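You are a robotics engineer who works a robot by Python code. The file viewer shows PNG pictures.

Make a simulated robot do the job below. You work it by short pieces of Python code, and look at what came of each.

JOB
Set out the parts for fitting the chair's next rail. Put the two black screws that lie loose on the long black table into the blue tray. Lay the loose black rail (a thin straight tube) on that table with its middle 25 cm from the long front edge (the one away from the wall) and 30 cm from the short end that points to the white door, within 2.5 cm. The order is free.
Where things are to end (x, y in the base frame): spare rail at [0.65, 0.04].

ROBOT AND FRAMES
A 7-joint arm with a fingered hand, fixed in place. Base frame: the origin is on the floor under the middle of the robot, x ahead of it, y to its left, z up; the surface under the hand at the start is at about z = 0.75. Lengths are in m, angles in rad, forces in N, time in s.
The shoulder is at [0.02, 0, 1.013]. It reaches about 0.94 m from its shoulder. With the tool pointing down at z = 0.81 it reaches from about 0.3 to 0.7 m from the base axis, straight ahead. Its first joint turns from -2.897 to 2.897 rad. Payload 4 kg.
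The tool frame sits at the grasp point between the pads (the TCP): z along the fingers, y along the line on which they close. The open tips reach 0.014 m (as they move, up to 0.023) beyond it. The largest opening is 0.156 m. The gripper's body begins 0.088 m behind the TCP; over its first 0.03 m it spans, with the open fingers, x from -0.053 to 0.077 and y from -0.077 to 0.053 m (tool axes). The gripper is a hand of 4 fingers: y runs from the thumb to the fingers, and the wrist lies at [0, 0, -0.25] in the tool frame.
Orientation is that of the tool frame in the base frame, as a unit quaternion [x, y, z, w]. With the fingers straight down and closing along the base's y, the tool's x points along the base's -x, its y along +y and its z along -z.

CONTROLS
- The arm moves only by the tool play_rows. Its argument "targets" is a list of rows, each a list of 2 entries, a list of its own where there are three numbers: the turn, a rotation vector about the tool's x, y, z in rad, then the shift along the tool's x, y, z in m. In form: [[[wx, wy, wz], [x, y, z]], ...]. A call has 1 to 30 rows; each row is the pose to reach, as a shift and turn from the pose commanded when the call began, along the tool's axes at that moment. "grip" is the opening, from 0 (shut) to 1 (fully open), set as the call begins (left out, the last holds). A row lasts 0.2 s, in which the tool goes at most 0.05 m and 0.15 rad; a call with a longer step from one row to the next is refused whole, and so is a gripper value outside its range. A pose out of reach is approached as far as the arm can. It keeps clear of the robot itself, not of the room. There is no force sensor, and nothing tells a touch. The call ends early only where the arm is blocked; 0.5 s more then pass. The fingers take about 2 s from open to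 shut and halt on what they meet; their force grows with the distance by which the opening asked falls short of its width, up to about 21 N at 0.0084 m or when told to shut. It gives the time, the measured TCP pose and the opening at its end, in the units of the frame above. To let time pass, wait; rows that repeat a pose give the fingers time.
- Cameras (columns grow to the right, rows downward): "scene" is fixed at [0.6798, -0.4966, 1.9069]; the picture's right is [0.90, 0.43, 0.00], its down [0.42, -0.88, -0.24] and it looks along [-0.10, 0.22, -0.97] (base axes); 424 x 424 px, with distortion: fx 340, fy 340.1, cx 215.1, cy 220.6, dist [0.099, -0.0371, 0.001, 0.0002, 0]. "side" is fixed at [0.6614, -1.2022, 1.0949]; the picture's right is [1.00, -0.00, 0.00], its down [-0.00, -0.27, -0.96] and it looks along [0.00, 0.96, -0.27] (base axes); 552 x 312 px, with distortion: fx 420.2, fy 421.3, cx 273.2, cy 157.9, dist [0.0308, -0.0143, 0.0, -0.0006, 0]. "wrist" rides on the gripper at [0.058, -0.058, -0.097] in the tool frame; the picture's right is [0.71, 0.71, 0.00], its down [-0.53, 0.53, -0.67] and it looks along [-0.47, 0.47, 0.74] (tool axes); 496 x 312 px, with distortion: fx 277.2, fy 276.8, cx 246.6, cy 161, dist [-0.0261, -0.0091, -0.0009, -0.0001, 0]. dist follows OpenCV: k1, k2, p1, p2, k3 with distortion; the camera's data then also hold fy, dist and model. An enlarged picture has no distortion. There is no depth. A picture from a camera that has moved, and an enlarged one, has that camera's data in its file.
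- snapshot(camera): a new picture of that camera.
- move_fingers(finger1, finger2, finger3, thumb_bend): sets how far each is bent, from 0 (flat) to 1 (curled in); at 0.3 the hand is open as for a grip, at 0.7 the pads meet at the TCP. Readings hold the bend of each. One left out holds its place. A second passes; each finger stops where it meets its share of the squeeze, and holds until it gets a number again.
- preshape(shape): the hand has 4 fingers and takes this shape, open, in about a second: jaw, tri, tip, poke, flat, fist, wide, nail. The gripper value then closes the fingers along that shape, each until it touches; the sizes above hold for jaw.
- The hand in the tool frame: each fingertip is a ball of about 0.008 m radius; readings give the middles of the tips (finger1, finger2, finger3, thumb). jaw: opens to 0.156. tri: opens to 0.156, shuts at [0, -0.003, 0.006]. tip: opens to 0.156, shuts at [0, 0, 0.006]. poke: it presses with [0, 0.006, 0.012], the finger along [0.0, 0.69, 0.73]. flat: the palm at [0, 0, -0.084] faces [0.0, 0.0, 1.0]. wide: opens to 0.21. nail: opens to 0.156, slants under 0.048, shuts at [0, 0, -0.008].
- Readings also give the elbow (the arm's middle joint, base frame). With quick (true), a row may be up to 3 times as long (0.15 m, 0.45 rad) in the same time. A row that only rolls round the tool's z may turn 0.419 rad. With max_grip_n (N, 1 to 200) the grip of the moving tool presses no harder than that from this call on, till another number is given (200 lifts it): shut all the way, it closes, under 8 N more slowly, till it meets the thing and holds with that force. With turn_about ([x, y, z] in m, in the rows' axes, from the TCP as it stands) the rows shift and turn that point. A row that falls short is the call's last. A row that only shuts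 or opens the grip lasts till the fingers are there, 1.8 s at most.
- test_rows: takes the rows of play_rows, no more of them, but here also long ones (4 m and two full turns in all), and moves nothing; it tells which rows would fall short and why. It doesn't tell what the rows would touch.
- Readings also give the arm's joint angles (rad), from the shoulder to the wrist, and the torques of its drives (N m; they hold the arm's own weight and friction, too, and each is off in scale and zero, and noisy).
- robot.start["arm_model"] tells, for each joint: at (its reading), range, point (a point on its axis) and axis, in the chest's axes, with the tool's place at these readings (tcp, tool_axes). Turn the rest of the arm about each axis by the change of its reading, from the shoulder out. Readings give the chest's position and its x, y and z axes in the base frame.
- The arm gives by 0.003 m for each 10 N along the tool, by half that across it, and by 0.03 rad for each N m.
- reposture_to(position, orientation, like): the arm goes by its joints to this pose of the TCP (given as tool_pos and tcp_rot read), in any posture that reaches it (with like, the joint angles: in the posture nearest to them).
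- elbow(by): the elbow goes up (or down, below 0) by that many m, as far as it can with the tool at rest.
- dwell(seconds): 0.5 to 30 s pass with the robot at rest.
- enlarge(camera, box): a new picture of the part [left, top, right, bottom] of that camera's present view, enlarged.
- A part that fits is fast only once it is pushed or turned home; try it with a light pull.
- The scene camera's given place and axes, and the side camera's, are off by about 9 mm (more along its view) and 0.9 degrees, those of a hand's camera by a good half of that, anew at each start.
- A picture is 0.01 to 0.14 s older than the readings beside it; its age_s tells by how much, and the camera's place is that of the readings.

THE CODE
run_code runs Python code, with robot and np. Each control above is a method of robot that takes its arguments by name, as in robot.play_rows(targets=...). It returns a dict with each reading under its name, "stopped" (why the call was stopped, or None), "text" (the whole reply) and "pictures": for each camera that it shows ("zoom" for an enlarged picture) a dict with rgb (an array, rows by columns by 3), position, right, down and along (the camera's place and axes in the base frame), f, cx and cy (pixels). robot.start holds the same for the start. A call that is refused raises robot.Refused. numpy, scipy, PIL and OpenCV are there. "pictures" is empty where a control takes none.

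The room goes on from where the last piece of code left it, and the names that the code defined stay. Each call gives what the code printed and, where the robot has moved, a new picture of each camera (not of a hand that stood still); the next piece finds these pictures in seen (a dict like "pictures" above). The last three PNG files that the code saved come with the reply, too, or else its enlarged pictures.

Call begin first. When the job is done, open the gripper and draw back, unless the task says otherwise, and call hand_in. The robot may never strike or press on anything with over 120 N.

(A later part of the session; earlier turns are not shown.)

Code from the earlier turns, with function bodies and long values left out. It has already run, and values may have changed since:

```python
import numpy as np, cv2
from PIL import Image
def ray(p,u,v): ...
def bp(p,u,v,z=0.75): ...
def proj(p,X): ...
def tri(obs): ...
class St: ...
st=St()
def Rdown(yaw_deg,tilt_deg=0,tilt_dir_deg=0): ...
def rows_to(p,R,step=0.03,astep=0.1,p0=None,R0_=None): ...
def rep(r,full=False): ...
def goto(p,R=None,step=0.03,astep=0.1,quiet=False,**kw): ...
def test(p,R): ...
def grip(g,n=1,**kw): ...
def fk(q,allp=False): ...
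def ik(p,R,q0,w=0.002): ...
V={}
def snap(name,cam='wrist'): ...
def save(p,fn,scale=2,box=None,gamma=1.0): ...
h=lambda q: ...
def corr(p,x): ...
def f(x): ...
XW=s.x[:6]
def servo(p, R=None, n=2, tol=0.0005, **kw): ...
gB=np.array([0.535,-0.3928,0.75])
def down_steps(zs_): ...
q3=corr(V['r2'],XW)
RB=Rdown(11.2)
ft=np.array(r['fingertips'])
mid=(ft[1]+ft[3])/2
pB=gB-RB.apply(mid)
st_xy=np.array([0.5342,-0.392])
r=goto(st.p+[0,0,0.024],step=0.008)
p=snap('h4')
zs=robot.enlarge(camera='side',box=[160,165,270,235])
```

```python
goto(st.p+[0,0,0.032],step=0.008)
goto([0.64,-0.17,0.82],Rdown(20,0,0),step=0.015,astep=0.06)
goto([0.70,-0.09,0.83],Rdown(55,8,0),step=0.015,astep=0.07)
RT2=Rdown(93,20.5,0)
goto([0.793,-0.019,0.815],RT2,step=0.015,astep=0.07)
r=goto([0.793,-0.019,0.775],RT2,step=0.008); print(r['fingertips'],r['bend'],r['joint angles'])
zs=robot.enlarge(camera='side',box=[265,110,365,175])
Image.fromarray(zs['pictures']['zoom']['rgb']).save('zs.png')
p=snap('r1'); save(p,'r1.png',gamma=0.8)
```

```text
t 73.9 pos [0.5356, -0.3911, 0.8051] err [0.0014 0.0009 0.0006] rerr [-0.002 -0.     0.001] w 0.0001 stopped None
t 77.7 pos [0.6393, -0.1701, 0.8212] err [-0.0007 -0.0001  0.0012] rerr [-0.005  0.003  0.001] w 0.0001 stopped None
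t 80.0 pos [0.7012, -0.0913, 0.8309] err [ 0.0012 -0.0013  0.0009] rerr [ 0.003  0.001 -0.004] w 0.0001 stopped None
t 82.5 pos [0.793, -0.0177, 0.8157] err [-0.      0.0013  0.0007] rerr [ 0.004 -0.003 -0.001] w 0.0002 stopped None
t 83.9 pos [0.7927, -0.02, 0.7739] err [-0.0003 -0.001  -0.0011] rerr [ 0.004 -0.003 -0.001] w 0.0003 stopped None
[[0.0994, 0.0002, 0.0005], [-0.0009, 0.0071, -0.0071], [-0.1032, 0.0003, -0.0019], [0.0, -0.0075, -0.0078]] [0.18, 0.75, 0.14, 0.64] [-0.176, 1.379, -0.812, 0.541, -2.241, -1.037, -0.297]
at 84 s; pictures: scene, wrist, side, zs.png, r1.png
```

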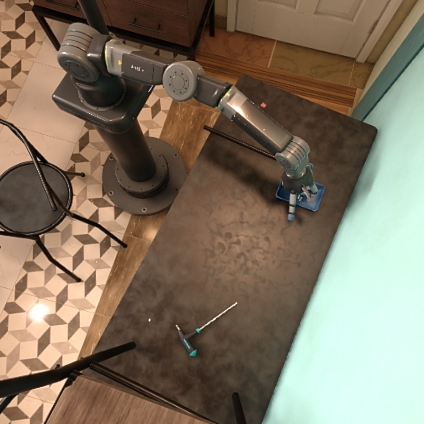

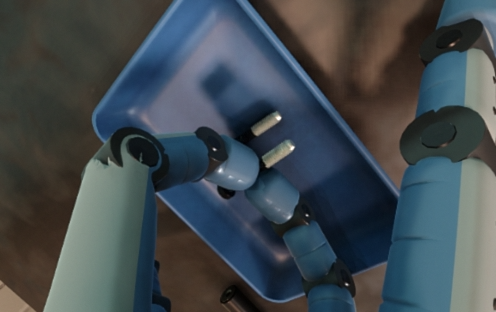

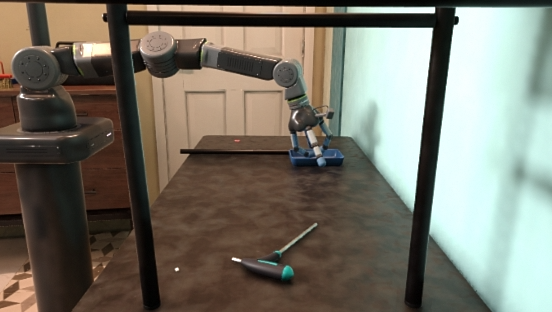

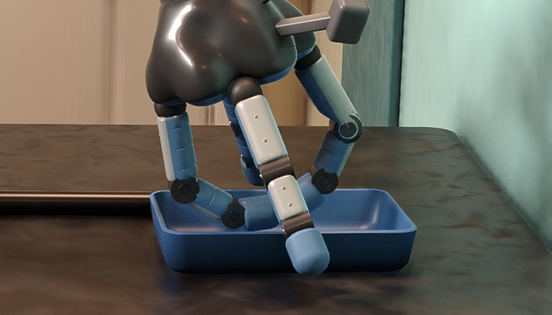

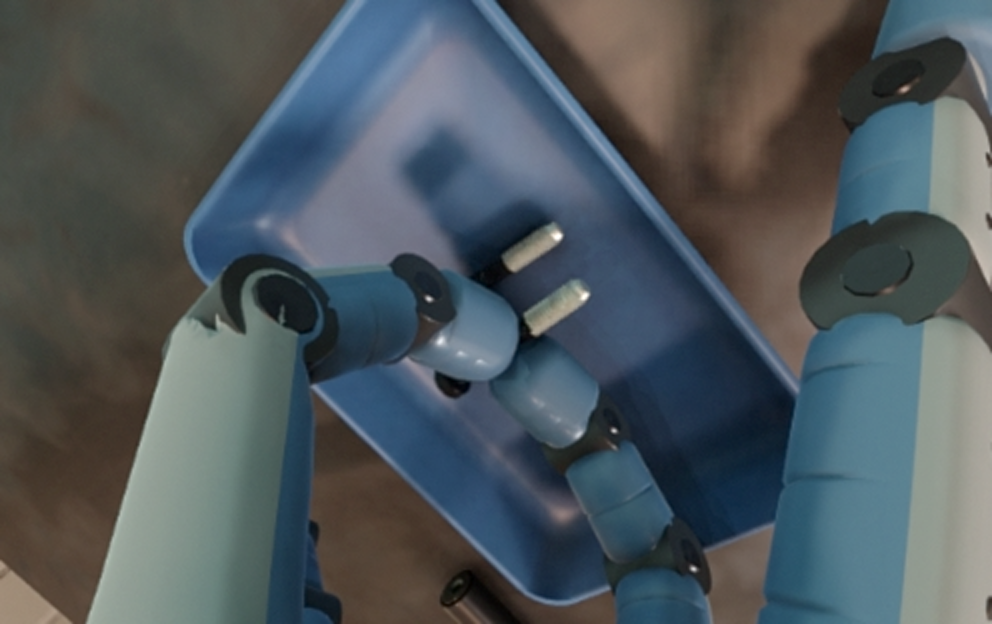

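```python
goto([0.794,-0.018,0.768],step=0.004)
down_steps([0.764,0.762])
r=grip(0.08,n=3)
r=goto(st.p+[0,0,0.02],step=0.006)
r=goto(st.p+[-0.01,0,0.045],step=0.012)
p=snap('r3'); save(p,'r3.png',gamma=0.8)
```

```text
t 84.6 pos [0.7945, -0.0177, 0.7684] err [0.0005 0.0003 0.0004] rerr [ 0.004 -0.003 -0.001] w 0.0003 stopped None
0.764 [0.7931, -0.0191, 0.7638] dz -0.0002 tq [-1.42, -34.86, -3.84, -4.84, 0.11, 0.07] ft [-0.0009  0.0071 -0.0071] [ 0.     -0.0075 -0.0078] 0.0005 -0.0019
0.762 [0.7937, -0.0183, 0.762] dz 0.0 tq [-1.51, -34.83, -3.8, -4.74, 0.08, 0.08] ft [-0.0009  0.0071 -0.0071] [ 0.     -0.0075 -0.0078] 0.0005 -0.0019
t 87.6 pos [0.7941, -0.0187, 0.7622] err [ 0.0001 -0.0007  0.0002] rerr [ 0.004 -0.003 -0.001] w 0.0125 stopped None
[[0.1118, -0.0005, -0.0078], [0.0004, 0.0138, -0.008], [-0.1152, 0.0005, -0.011], [-0.0001, -0.0141, -0.0083]] [0.07, 0.72, 0.02, 0.61]
t 89.0 pos [0.7949, -0.0186, 0.7824] err [ 0.0009 -0.0006  0.0004] rerr [ 0.007 -0.003 -0.001] w 0.0121 stopped None
t 90.2 pos [0.7836, -0.0183, 0.8282] err [-0.0004 -0.0003  0.0012] rerr [ 0.008 -0.002 -0.001] w 0.012 stopped None
at 90 s; pictures: scene, wrist, side, r3.png
```

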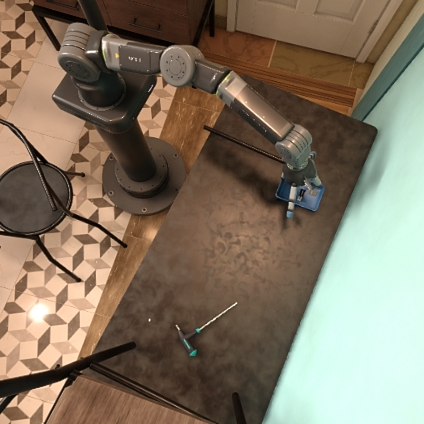

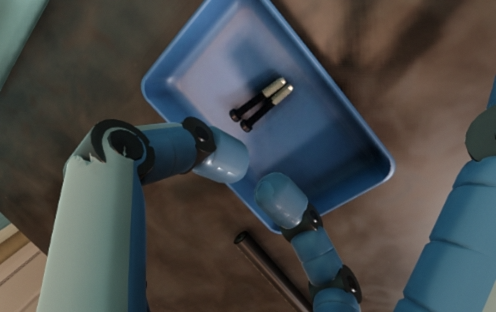

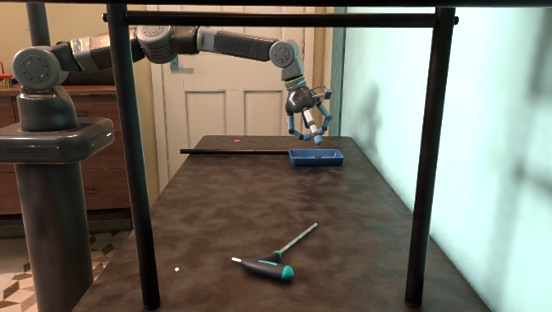

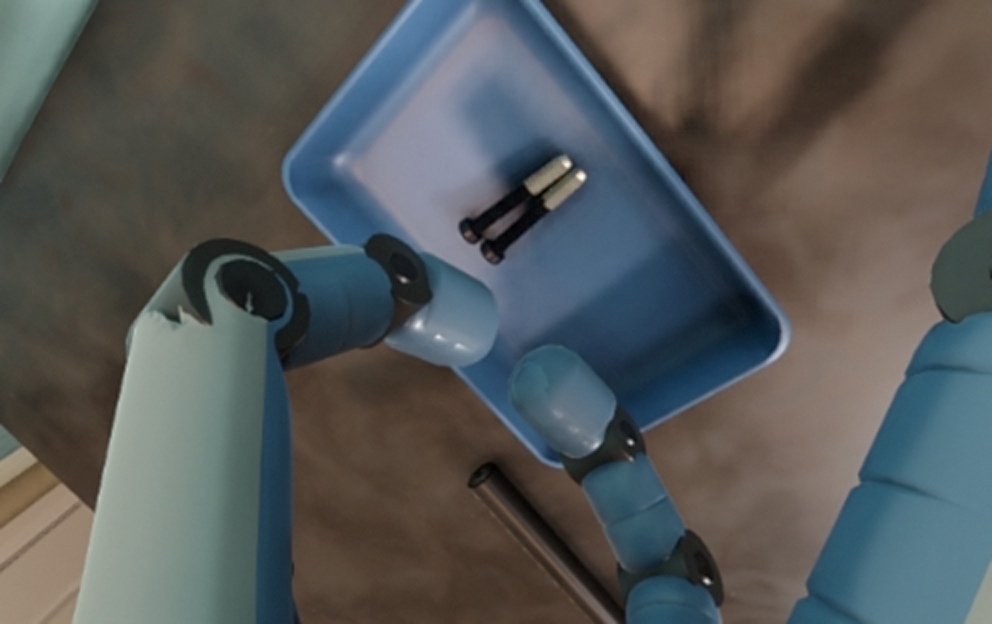

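```python
goto([0.70,0.0,0.88],Rdown(70,10,0),step=0.03)
goto([0.55,0.02,0.96],Rdown(45),step=0.03)
r=robot.preshape(shape='jaw'); print(r['fingertips'])
for g in (0.6,0.4,0.3,0.2): r=grip(g,max_grip_n=200)
r=grip(1.0)
p=snap('k1'); save(p,'k1.png',gamma=0.7)
goto([0.55,0.10,0.96],Rdown(45),step=0.03)
p=snap('k2'); save(p,'k2.png',gamma=0.7)
qh=corr(V['high'],XW); print(bp(qh,433,81,0.758),bp(qh,247,198,0.758))
print(bp(corr(V['r3'],XW),*h((481,476)),0.758),bp(corr(V['r2'],XW),*h((486,497)),0.758))
print(tri([(corr(V['r3'],XW),*h((481,476))),(corr(V['r1'],XW),*h((457,590))),(qh,247,198)]))
```

```text
t 91.6 pos [0.6997, 0.0008, 0.8811] err [-0.0003  0.0008  0.0011] rerr [-0.002 -0.001 -0.004] w 0.012 stopped None
t 93.4 pos [0.55, 0.021, 0.9604] err [0.     0.001  0.0004] rerr [-0.001  0.002  0.   ] w 0.012 stopped None
[[0.0858, 0.0002, 0.0057], [-0.0002, 0.0836, 0.0079], [-0.0873, 0.0004, 0.0063], [0.0002, -0.0844, 0.0072]]
t 96.1 pos [0.5502, 0.0209, 0.9603] err [0.0002 0.0009 0.0003] rerr [0.    0.004 0.   ] w 0.0927 stopped None
[[0.0542, 0.0, 0.0065], [0.0, 0.0542, 0.0057], [-0.054, 0.0006, 0.006], [-0.0006, -0.0549, 0.0063]] [0.46, 0.46, 0.46, 0.46]
t 97.5 pos [0.5502, 0.0209, 0.9602] err [0.0002 0.0009 0.0002] rerr [0.    0.004 0.   ] w 0.0636 stopped None
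[[0.0392, 0.0, 0.0066], [0.0002, 0.0391, 0.0054], [-0.0396, -0.001, 0.0062], [0.0001, -0.0383, 0.0055]] [0.54, 0.54, 0.54, 0.54]
t 98.7 pos [0.5502, 0.0209, 0.9603] err [0.0002 0.0009 0.0003] rerr [0.    0.004 0.   ] w 0.0444 stopped None
[[0.0285, -0.0003, 0.005], [0.0001, 0.0285, 0.0066], [-0.0284, 0.0001, 0.0057], [0.0004, -0.0313, 0.0058]] [0.59, 0.6, 0.59, 0.58]
t 100.1 pos [0.5502, 0.0209, 0.9603] err [0.0002 0.0009 0.0003] rerr [0.    0.004 0.   ] w 0.0299 stopped None
[[0.0217, 0.0006, 0.006], [-0.0005, 0.0207, 0.006], [-0.0209, 0.0005, 0.0059], [0.0001, -0.0234, 0.0062]] [0.64, 0.64, 0.63, 0.62]
t 102.1 pos [0.5502, 0.0209, 0.9603] err [0.0002 0.0009 0.0003] rerr [0.    0.004 0.   ] w 0.1538 stopped None
[[0.0856, -0.0005, 0.0053], [-0.0006, 0.0859, 0.0059], [-0.0863, -0.0002, 0.0063], [0.0004, -0.0857, 0.0051]] [0.3, 0.3, 0.3, 0.31]
t 103.3 pos [0.5495, 0.101, 0.9592] err [-0.0005  0.001  -0.0008] rerr [-0.002  0.006  0.   ] w 0.1538 stopped None
[0.3713 0.0694 0.758 ] [0.7083 0.0645 0.758 ]
[0.716  0.0682 0.758 ] [0.7171 0.0673 0.758 ]
(array([0.7135, 0.0714, 0.7531]), [np.float64(0.0004011852565177496), np.float64(0.0018893944388355848), np.float64(0.0022870709452114356)])
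at 103 s; pictures: scene, wrist, side, k1.png, k2.png
```

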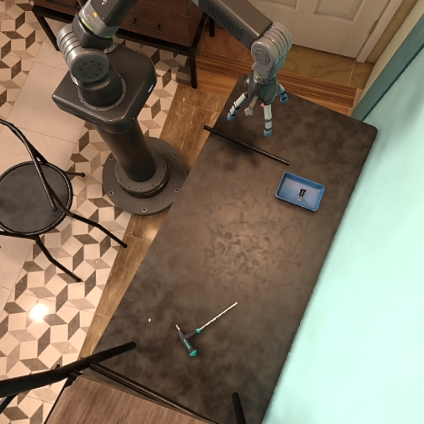

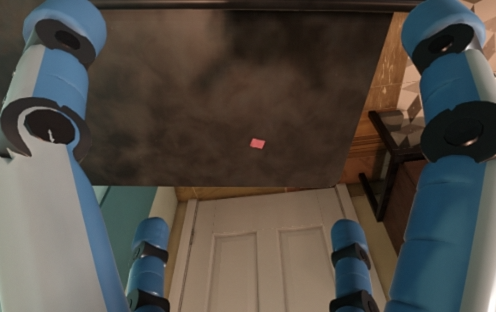

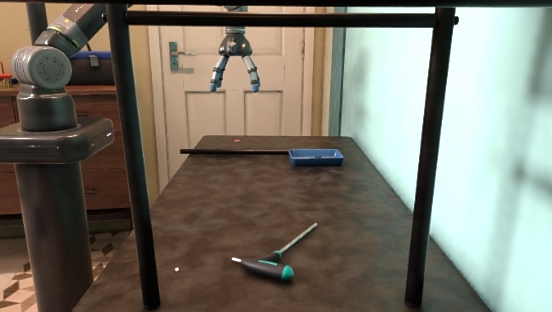

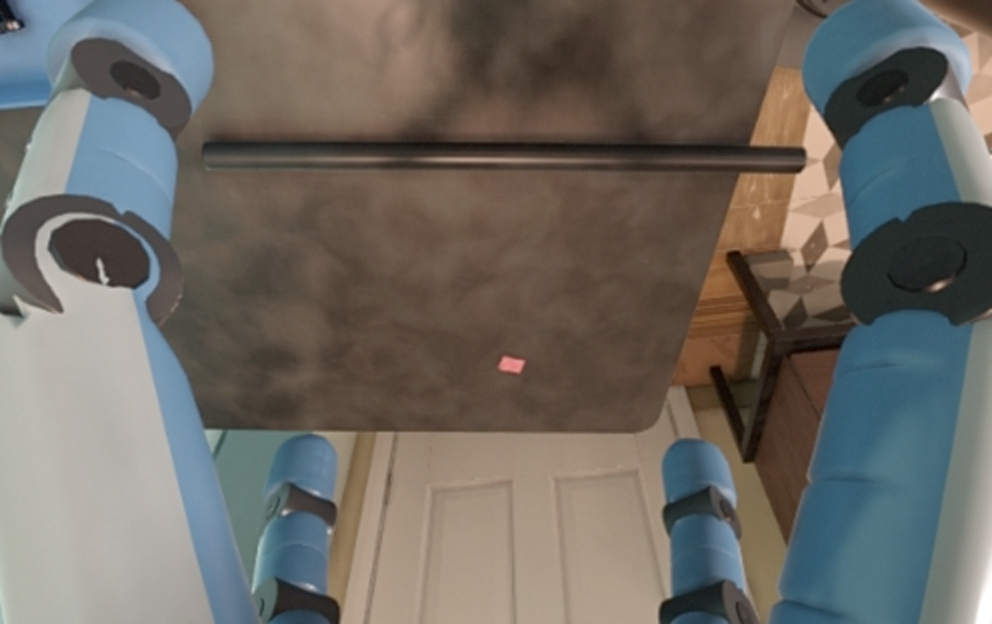

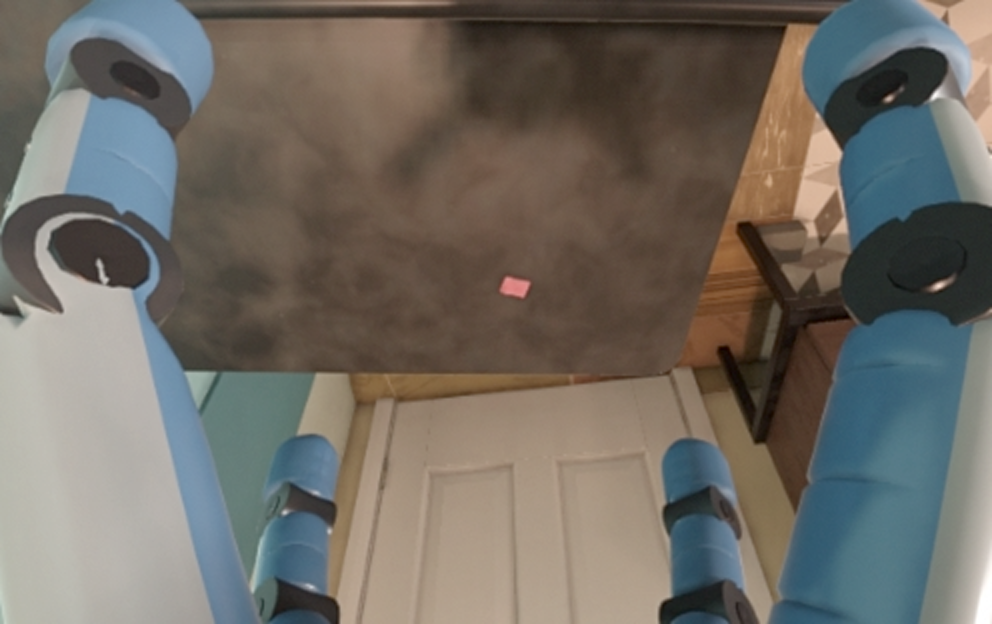

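```python
k1=corr(V['k1'],XW);k2=corr(V['k2'],XW)
e1=bp(k1,*h((203,155)),0.758);e2=bp(k1,*h((805,160)),0.758)
print(e1,e2,(e1+e2)/2,np.linalg.norm(e1-e2))
a=ray(k1,*h((500,143)));b=ray(k1,*h((500,171)));print('dia',np.linalg.norm(a[1]-b[1])*np.linalg.norm((e1+e2)/2-a[0]))
print('front',[bp(k1,*h(u)) for u in [(778,62),(738,178),(668,395)]],[bp(k2,*h(u)) for u in [(785,30),(682,350)]])
print('end',[bp(k1,*h(u)) for u in [(220,429),(620,433)]],[bp(k2,*h(u)) for u in [(200,371),(640,375)]])
gR=np.array([(e1[0]+e2[0])/2,0.068,0.75])
RR=Rdown(-45)
goto([gR[0],gR[1],0.86],RR,step=0.03,astep=0.12,grip=0.38)
r=goto([gR[0],gR[1],0.80],RR,step=0.015); print(r['fingertips'],r['joint angles'])
p=snap('k3'); save(p,'k3.png',gamma=0.7)
```

```text
[0.7171 0.068  0.758 ] [0.369  0.0643 0.758 ] [0.543  0.0662 0.758 ] 0.3481266467297192
dia 0.015451069140919618
front [array([0.3999, 0.0133, 0.75  ]), array([0.4011, 0.0806, 0.75  ]), array([0.3989, 0.2784, 0.75  ])] [array([0.4025, 0.079 , 0.75  ]), array([0.4012, 0.3065, 0.75  ])]
end [array([0.7897, 0.3307, 0.75  ]), array([0.4306, 0.3302, 0.75  ])] [array([0.7827, 0.3358, 0.75  ]), array([0.4285, 0.3349, 0.75  ])]
t 106.5 pos [0.5431, 0.0683, 0.8594] err [ 0.0001  0.0003 -0.0006] rerr [-0.001  0.003  0.001] w 0.0595 stopped None
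t 107.7 pos [0.5434, 0.0667, 0.8001] err [ 0.0004 -0.0013  0.0001] rerr [0.001 0.002 0.006] w 0.0595 stopped None
[[0.037, 0.0, 0.0062], [0.0002, 0.0372, 0.0062], [-0.0366, -0.0008, 0.0065], [0.0005, -0.0378, 0.006]] [-0.925, 1.077, -1.211, 1.627, -2.077, -1.23, 1.831]
at 108 s; pictures: scene, wrist, side, k3.png
```

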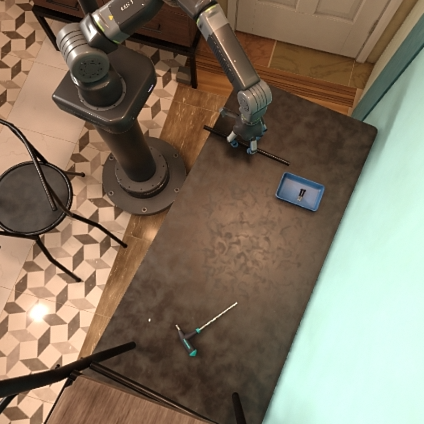

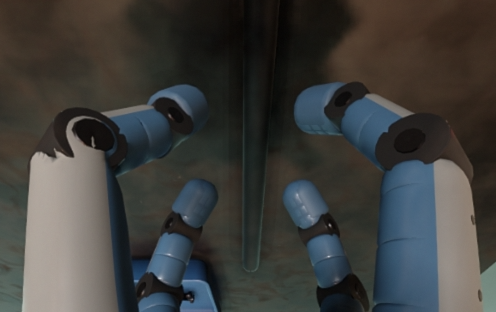

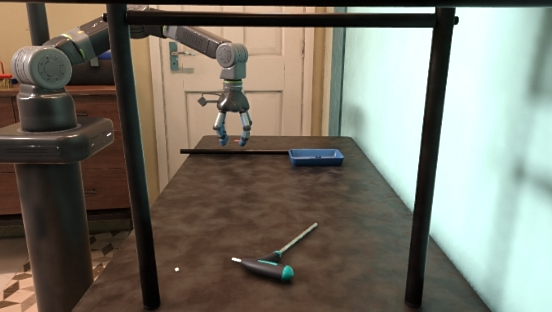

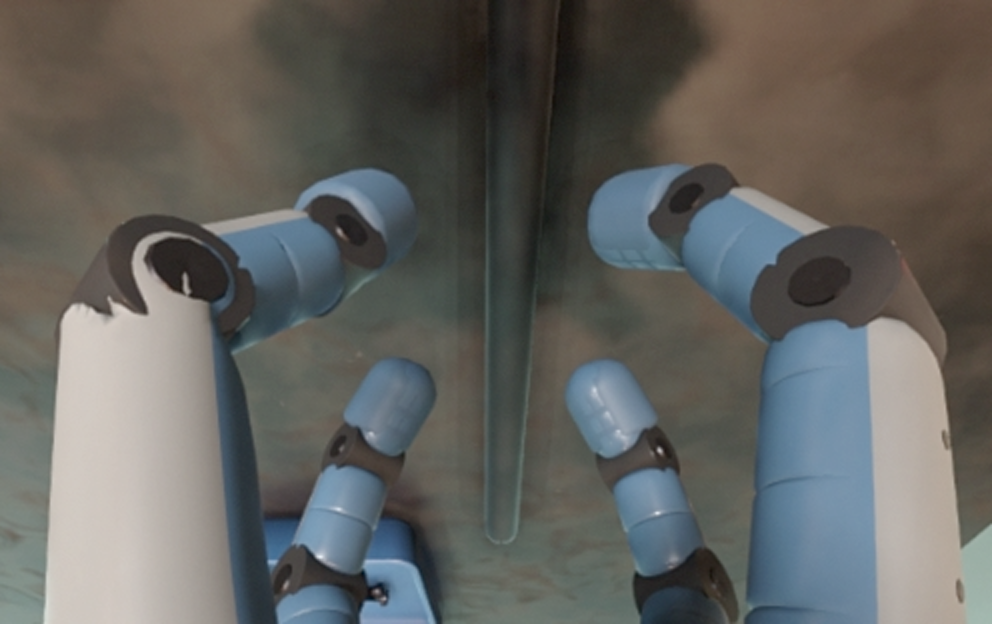

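```python
k3=corr(V['k3'],XW)
pts=[bp(k3,*h(u),0.758) for u in [(523,10),(512,250),(502,520)]]; print(pts)
yc=float(np.interp(0.543,[p_[0] for p_ in pts],[p_[1] for p_ in pts])); ang=np.degrees(np.arctan2(pts[2][1]-pts[0][1],pts[2][0]-pts[0][0])); print(yc,ang)
RR=Rdown(-45+ang*0.5)
goto([0.543,yc,0.775],RR,step=0.01)
down_steps([0.769,0.7665,0.765])
p=snap('k4'); save(p,'k4.png',gamma=0.7)
zs=robot.enlarge(camera='side',box=[175,105,300,175])
Image.fromarray(zs['pictures']['zoom']['rgb']).save('zs.png')
```

```text
[array([0.482 , 0.0697, 0.758 ]), array([0.5473, 0.0703, 0.758 ]), array([0.7061, 0.0729, 0.758 ])]
0.07025163062767366 0.8238646622411585
t 108.6 pos [0.5427, 0.0693, 0.7761] err [-0.0003 -0.001   0.0011] rerr [ 0.001  0.002 -0.001] w 0.0595 stopped None
0.769 [0.5442, 0.0697, 0.7682] dz -0.0008 tq [-1.51, -23.44, -9.0, -2.75, -0.04, -0.26] ft [0.0002 0.0372 0.0062] [ 0.0005 -0.0378  0.006 ] 0.0062 0.0065
0.7665 [0.5435, 0.0695, 0.767] dz 0.0005 tq [-1.3, -23.5, -9.02, -2.86, -0.06, -0.25] ft [0.0002 0.0372 0.0062] [ 0.0005 -0.0378  0.006 ] 0.0062 0.0065
0.765 [0.544, 0.0692, 0.7656] dz 0.0006 tq [-1.46, -23.73, -8.99, -2.73, -0.11, -0.27] ft [0.0002 0.0372 0.0062] [ 0.0005 -0.0378  0.006 ] 0.0062 0.0065
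at 110 s; pictures: scene, wrist, side, k4.png, zs.png
```

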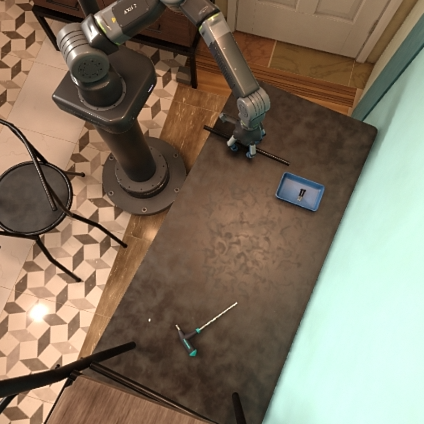

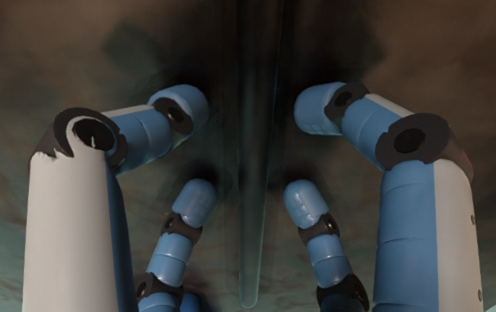

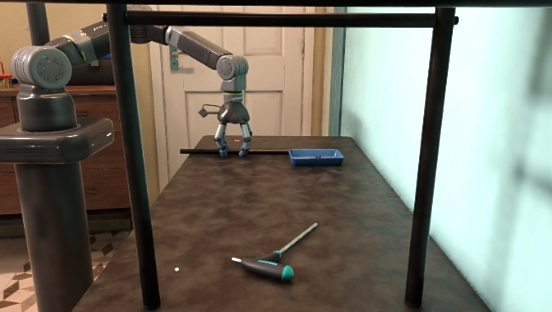

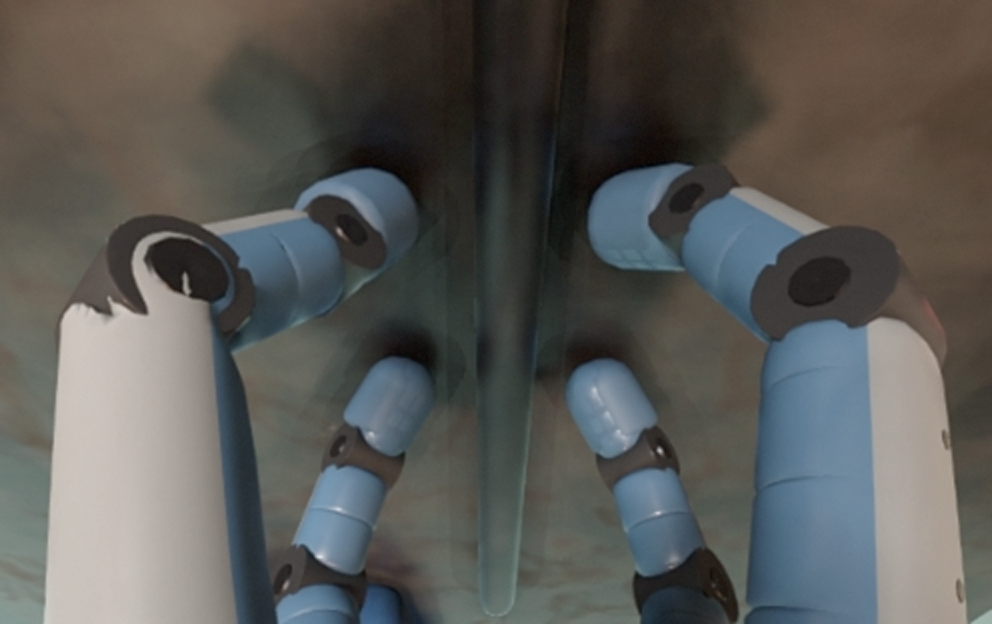

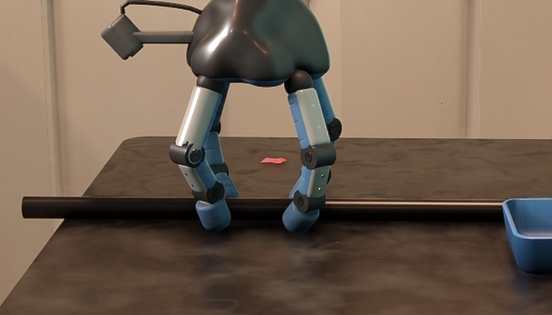

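```python
r=grip(0.0,max_grip_n=14)
r=grip(0.0,n=3)
p=snap('k5'); save(p,'k5.png',gamma=0.7)
r=goto(st.p+[0,0,0.012],step=0.004); print(r['fingertips'],r['bend'],r['joint torques'])
p=snap('k6'); save(p,'k6.png',gamma=0.7)
zs=robot.enlarge(camera='side',box=[175,105,300,175])
Image.fromarray(zs['pictures']['zoom']['rgb']).save('zs.png')
```

```text
t 112.3 pos [0.5425, 0.0703, 0.7649] err [-0.0005  0.     -0.0001] rerr [ 0.001  0.002 -0.001] w 0.0234 stopped None
[[0.0179, 0.0021, 0.0049], [0.0035, 0.0184, 0.0056], [-0.0169, -0.001, 0.0056], [0.0, -0.0182, 0.0058]] [0.65, 0.65, 0.66, 0.64]
t 113.2 pos [0.5435, 0.0691, 0.7649] err [ 0.0005 -0.0012 -0.0001] rerr [-0.     0.    -0.001] w 0.0222 stopped None
[[0.0147, 0.0043, 0.003], [0.0036, 0.0158, 0.0038], [-0.0122, -0.0037, 0.0028], [-0.0002, -0.0163, 0.0054]] [0.68, 0.67, 0.7, 0.65]
t 114.3 pos [0.545, 0.0687, 0.7766] err [ 0.002  -0.0016 -0.0004] rerr [ 0.001  0.002 -0.003] w 0.0214 stopped None
[[0.0147, 0.0043, 0.003], [0.0023, 0.0151, 0.0042], [-0.0124, -0.0041, 0.0027], [-0.0002, -0.0163, 0.0054]] [0.68, 0.67, 0.69, 0.65] [-1.24, -25.31, -9.86, -3.31, -0.15, -0.37, -0.07]
at 114 s; pictures: scene, wrist, side, k5.png, k6.png, zs.png
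```

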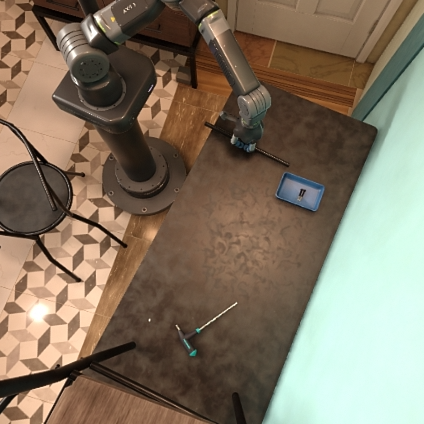

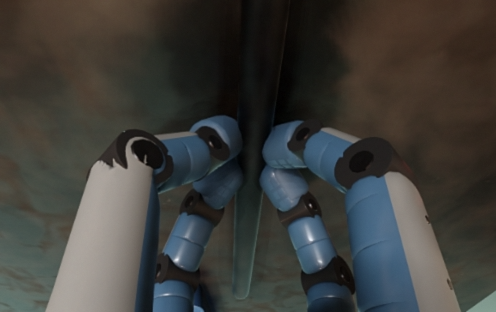

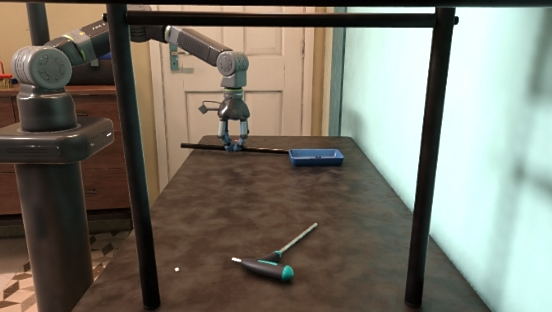

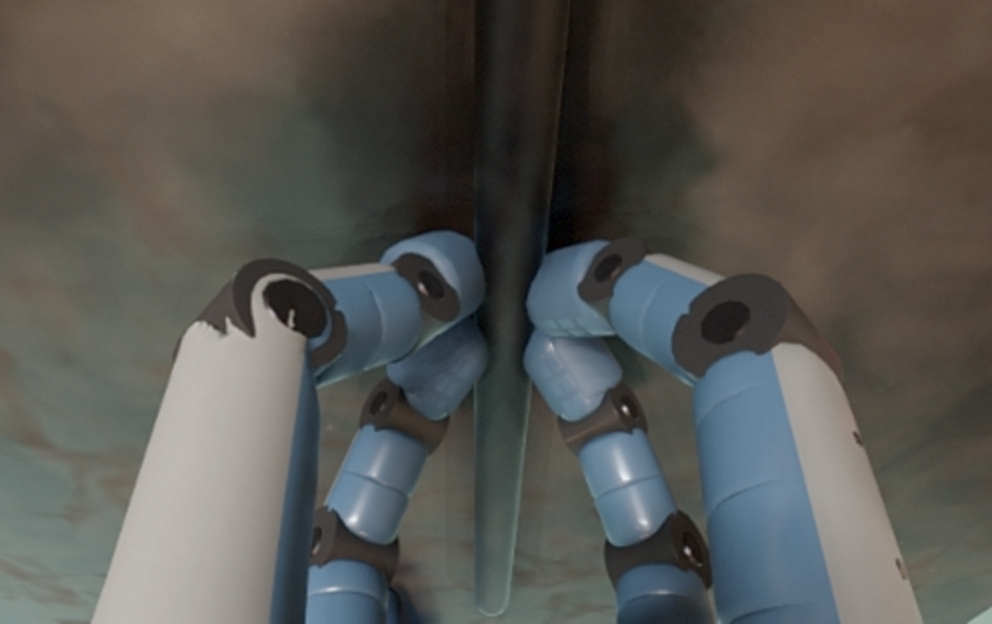

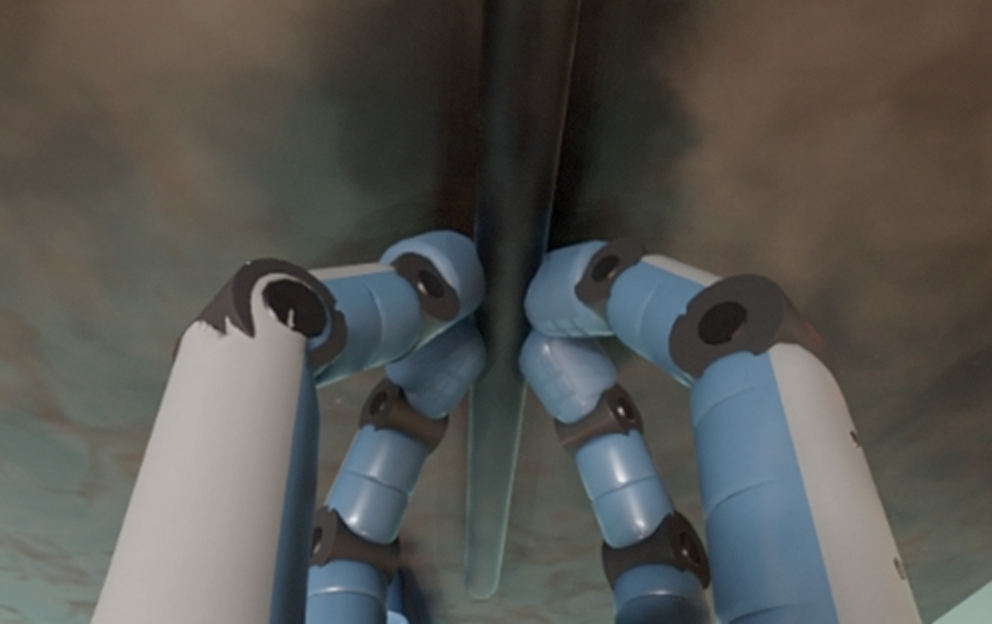

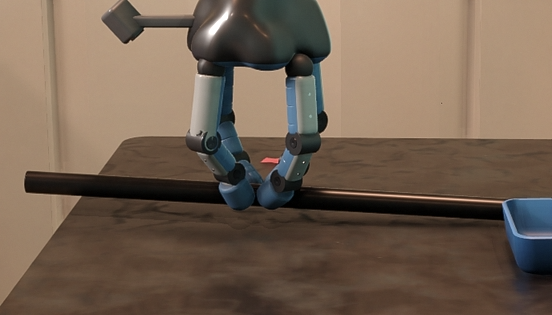

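```python
ZS=zs['pictures']['zoom']
def on_y(p,u,v,y):
    o,d=ray(p,u,v); return o+d*(y-o[1])/d[1]
print('near end',on_y(ZS,25,182,0.07),'grip',on_y(ZS,257,195,0.056),'far',on_y(ZS,500,208,0.07))
print('tcp proj',proj(ZS,np.array(st.last['tool_pos'])))
r=goto(st.p+[0,0,0.008],step=0.004); print(r['fingertips'],r['bend'],r['joint torques'])
r=robot.dwell(seconds=1.0); rep(r)
p=snap('k7'); save(p,'k7.png',gamma=0.7)
zs=robot.enlarge(camera='side',box=[175,105,300,175])
Image.fromarray(zs['pictures']['zoom']['rgb']).save('zs.png')
zc=robot.enlarge(camera='scene',box=[195,100,305,190])
Image.fromarray(zc['pictures']['zoom']['rgb']).save('zc.png')
```

```text
near end [0.3781 0.07   0.7789] grip [0.5426 0.056  0.7729] far [0.713  0.07   0.7596]
tcp proj [261.7806 185.3669]
t 115.3 pos [0.5437, 0.0687, 0.7857] err [ 0.0007 -0.0016  0.0007] rerr [ 0.001  0.002 -0.001] w 0.0215 stopped None
[[0.0135, 0.0046, 0.0028], [0.0022, 0.0144, 0.004], [-0.0132, -0.0046, 0.0042], [-0.0002, -0.0163, 0.0054]] [0.68, 0.68, 0.69, 0.65] [-1.82, -25.16, -9.82, -3.31, -0.2, -0.41, -0.01]
t 116.3 pos [0.5436, 0.0687, 0.7857] err [ 0.0006 -0.0016  0.0007] rerr [ 0.001  0.002 -0.001] w 0.0232 stopped None
at 116 s; pictures: scene, wrist, side, k7.png, zs.png, zc.png
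```

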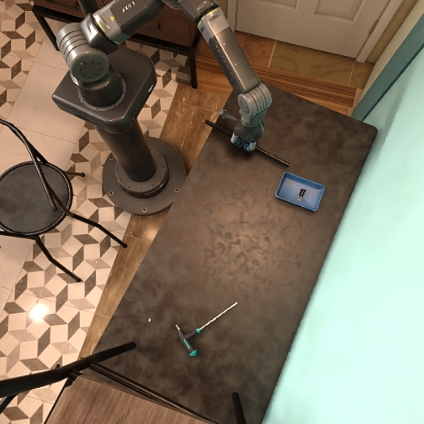

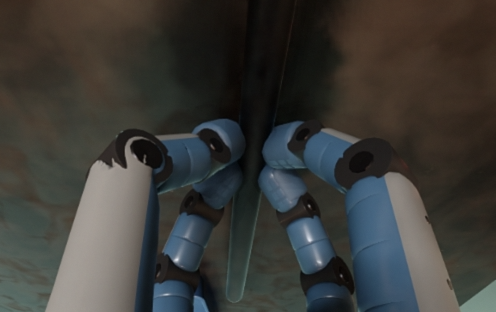

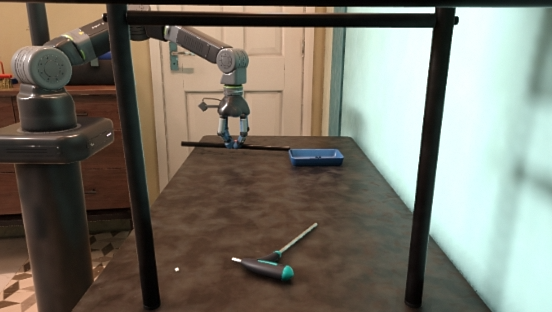

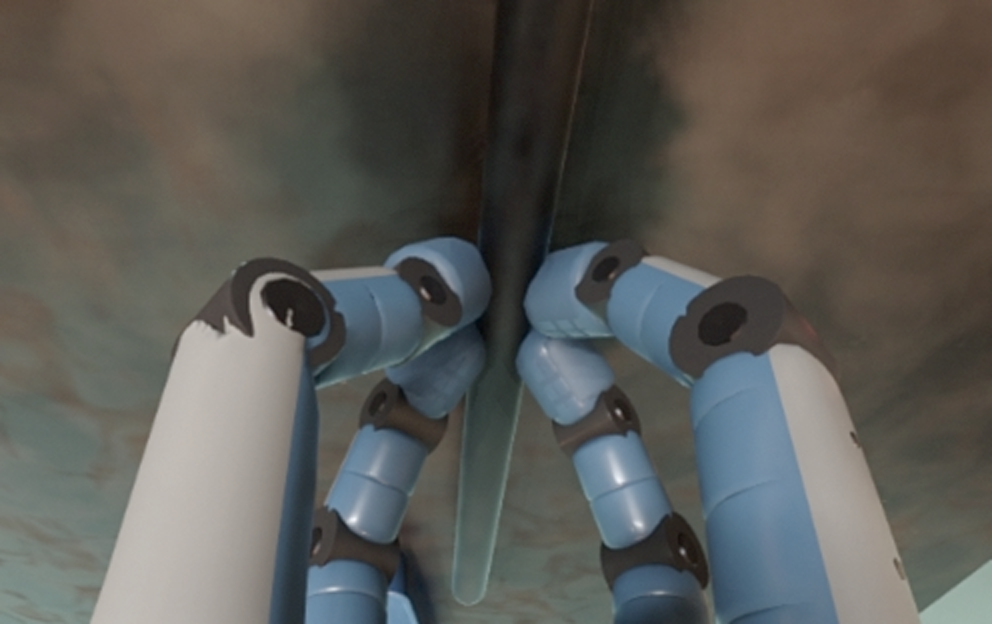

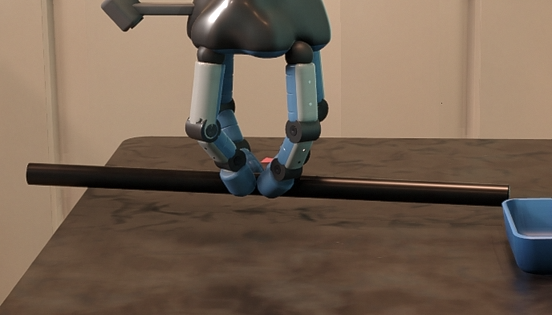

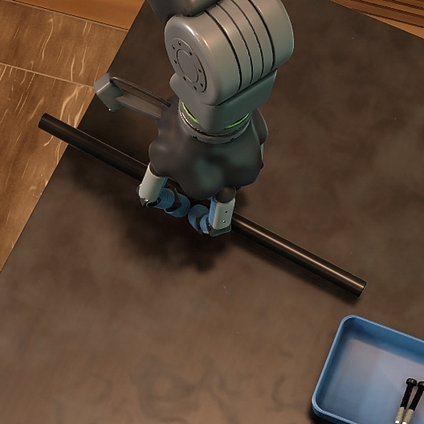

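```python
RF=Rdown(-45+0.4+27)
goto([0.555,0.068,0.785],Rdown(-45+0.4+15),step=0.012,astep=0.06,quiet=True)
d=np.array([np.cos(np.radians(24)),np.sin(np.radians(24)),0])
pF=np.array([0.65,0.04,0.785])-0.005*d
r=goto(pF,RF,step=0.014,astep=0.06); print(r['fingertips'],r['bend'])
r=goto([pF[0],pF[1],0.776],step=0.004)
p=snap('k8'); save(p,'k8.png',gamma=0.7)
zs=robot.enlarge(camera='side',box=[205,105,355,190])
Image.fromarray(zs['pictures']['zoom']['rgb']).save('zs.png')
zc=robot.enlarge(camera='scene',box=[215,115,335,225])
Image.fromarray(zc['pictures']['zoom']['rgb']).save('zc.png')
```

```text
t 119.5 pos [0.6445, 0.0395, 0.7845] err [-0.0009  0.0015 -0.0005] rerr [0.001 0.004 0.002] w 0.0232 stopped None
[[0.0147, 0.0045, 0.0034], [0.0022, 0.0144, 0.004], [-0.0132, -0.0046, 0.0042], [0.0001, -0.0154, 0.0038]] [0.68, 0.68, 0.69, 0.65]
t 120.4 pos [0.6456, 0.0385, 0.7761] err [0.0002 0.0005 0.0001] rerr [ 0.002 -0.002 -0.   ] w 0.0232 stopped None
at 120 s; pictures: scene, wrist, side, k8.png, zs.png, zc.png
```

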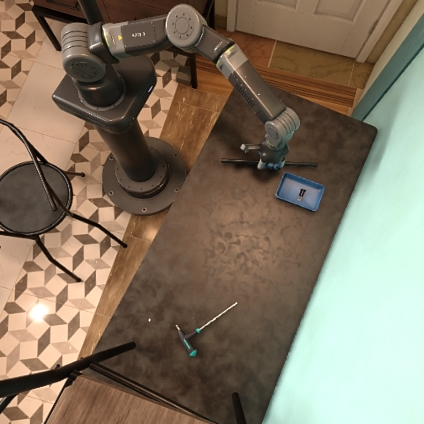

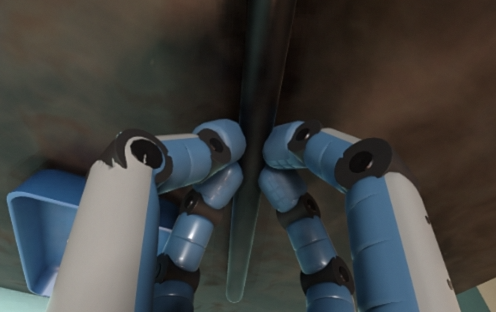

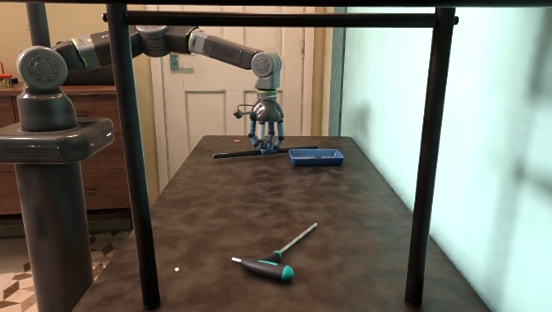

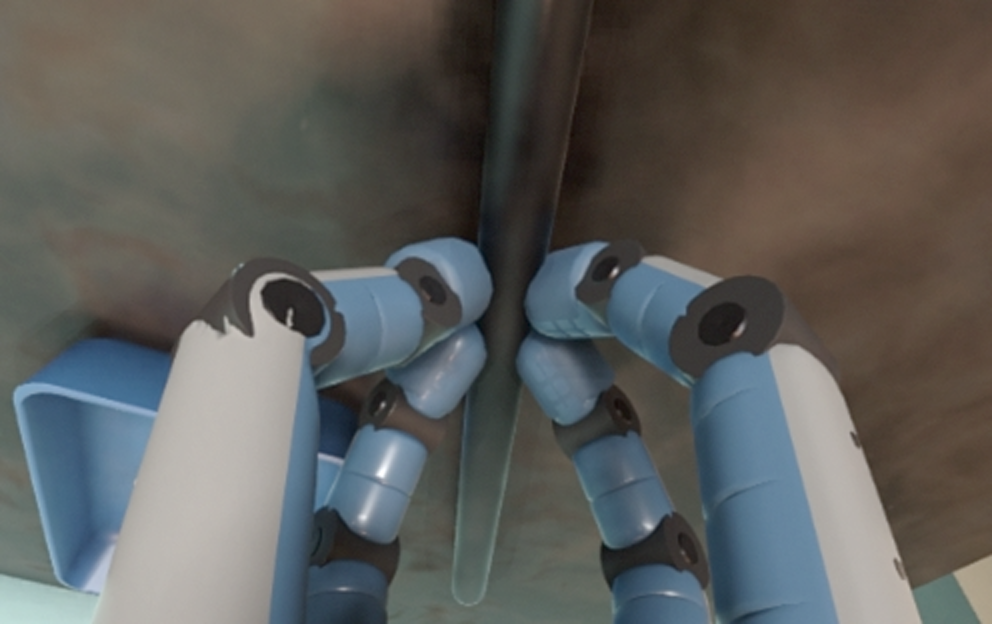

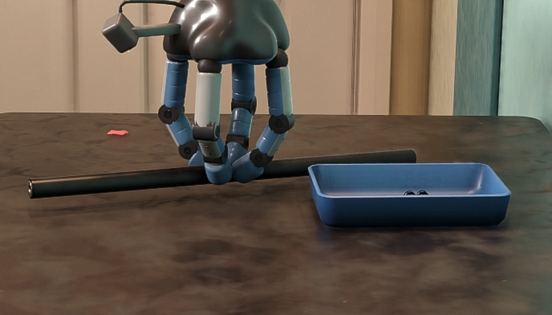

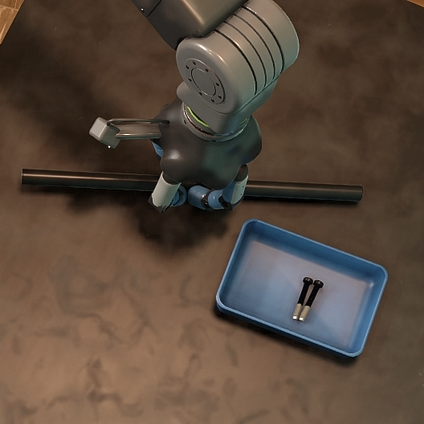

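```python
ZC=zc['pictures']['zoom']
a=bp(ZC,22,176,0.775);b=bp(ZC,362,194,0.762);print(a,b,(a+b)/2)
down_steps([0.771,0.767,0.7650,0.7642])
r=robot.dwell(seconds=0.5)
r=grip(0.0,n=2,max_grip_n=4)
r=grip(0.17,n=2)
r=grip(0.22,n=2)
p=snap('k9'); save(p,'k9.png',gamma=0.7)
r=robot.dwell(seconds=1.5)
p=snap('k10'); save(p,'k10.png',gamma=0.7)
```

```text
[ 0.4818 -0.031   0.775 ] [0.7983 0.1047 0.762 ] [0.6401 0.0368 0.7685]
0.771 [0.6444, 0.0378, 0.7718] dz 0.0008 tq [-1.56, -30.77, -8.21, -3.25, -0.04, -0.27] ft [0.0022 0.0144 0.004 ] [ 0.0001 -0.0154  0.0038] 0.0034 0.0042
0.767 [0.6449, 0.0378, 0.7674] dz 0.0004 tq [-1.56, -31.06, -8.1, -3.22, -0.07, -0.26] ft [0.0022 0.0144 0.004 ] [ 0.0001 -0.0154  0.0038] 0.0038 0.0042
0.765 [0.6458, 0.0384, 0.7669] dz 0.0019 tq [-1.86, -27.45, -6.82, -2.43, -0.13, -0.29] ft [0.0022 0.0144 0.004 ] [ 0.0001 -0.0154  0.0038] 0.0038 0.0042
0.7642 [0.6457, 0.0384, 0.7669] dz 0.0027 tq [-1.48, -27.22, -6.89, -2.41, -0.21, -0.35] ft [0.0022 0.0144 0.004 ] [ 0.0001 -0.0154  0.0038] 0.0038 0.0042
t 123.8 pos [0.646, 0.0383, 0.767] err [0.0006 0.0003 0.0028] rerr [ 0.002 -0.002 -0.   ] w 0.0239 stopped None
[[0.0166, 0.0036, 0.0036], [0.0028, 0.0162, 0.0046], [-0.0133, -0.0035, 0.0028], [-0.0001, -0.0156, 0.0039]] [0.67, 0.67, 0.68, 0.64]
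t 124.8 pos [0.6467, 0.0374, 0.766] err [ 0.0013 -0.0006  0.0018] rerr [ 0.002 -0.002 -0.   ] w 0.0259 stopped None
[[0.0168, 0.0048, 0.0031], [0.0036, 0.0177, 0.0038], [-0.0158, -0.0036, 0.0027], [-0.0002, -0.0166, 0.0054]] [0.66, 0.66, 0.67, 0.64]
t 125.7 pos [0.6465, 0.0374, 0.7632] err [ 0.0011 -0.0006 -0.001 ] rerr [ 0.002 -0.002 -0.   ] w 0.0336 stopped None
[[0.0208, 0.0024, 0.0038], [0.0021, 0.021, 0.0043], [-0.0203, -0.0031, 0.0037], [-0.0001, -0.021, 0.0056]] [0.65, 0.64, 0.65, 0.62]
at 127 s; pictures: scene, wrist, side, k9.png, k10.png
```

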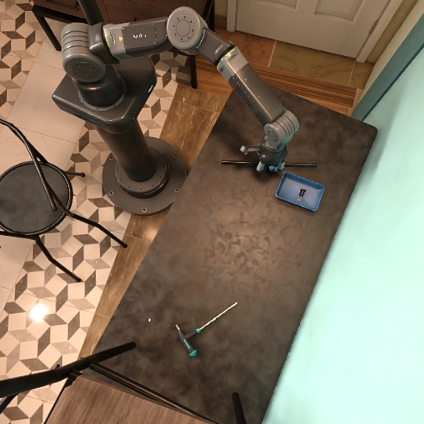

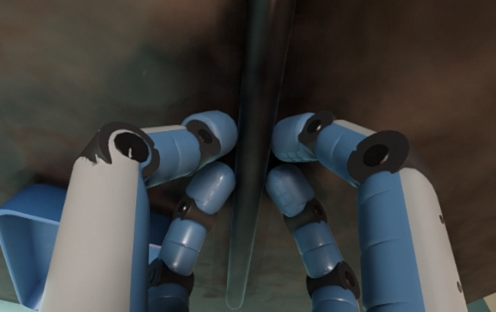

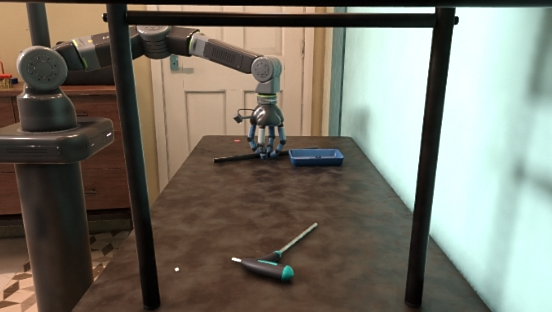

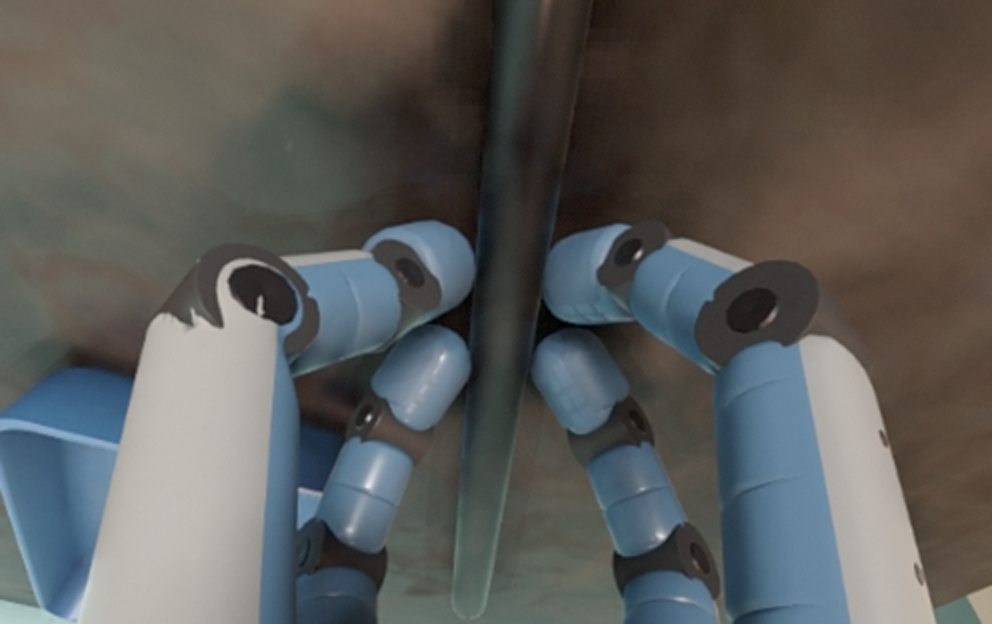

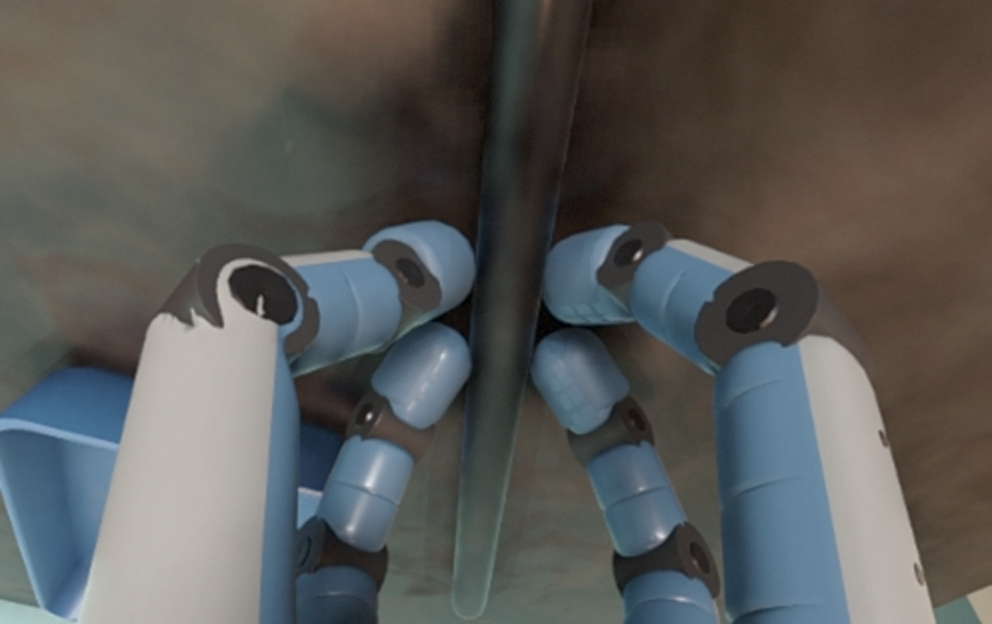

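```python
r=goto(st.p+[0,0,0.002],step=0.002,grip=0.32)
r=grip(0.32,n=2)
r=goto(st.p+[0,0,0.03],step=0.006)
r=goto([0.645,0.038,0.88],step=0.025)
r=goto([0.63,0.0,0.98],Rdown(69),step=0.03,astep=0.12,grip=1.0,max_grip_n=200)
p=snap('m1'); save(p,'m1.png',gamma=0.7)
zc=robot.enlarge(camera='scene',box=[215,115,335,225])
Image.fromarray(zc['pictures']['zoom']['rgb']).save('zc.png')
```

```text
t 128.0 pos [0.646, 0.0386, 0.766] err [ 0.0006  0.0006 -0.0002] rerr [ 0.002 -0.002 -0.   ] w 0.0501 stopped None
t 128.5 pos [0.6461, 0.0386, 0.766] err [ 0.0007  0.0006 -0.0002] rerr [ 0.002 -0.002 -0.   ] w 0.0496 stopped None
[[0.0329, -0.0003, 0.0067], [0.0004, 0.0319, 0.0058], [-0.0319, 0.0, 0.0053], [-0.0003, -0.0327, 0.0069]] [0.57, 0.57, 0.58, 0.57]
t 130.0 pos [0.646, 0.038, 0.7961] err [ 0.0006  0.     -0.0001] rerr [ 0.002 -0.002 -0.   ] w 0.0496 stopped None
t 131.3 pos [0.6453, 0.0379, 0.8805] err [ 0.0003 -0.0001  0.0005] rerr [ 0.002 -0.002 -0.   ] w 0.0496 stopped None
t 134.3 pos [0.6307, -0.0006, 0.9804] err [ 0.0007 -0.0006  0.0004] rerr [ 0.001 -0.002  0.001] w 0.156 stopped None
at 134 s; pictures: scene, wrist, side, m1.png, zc.png
```

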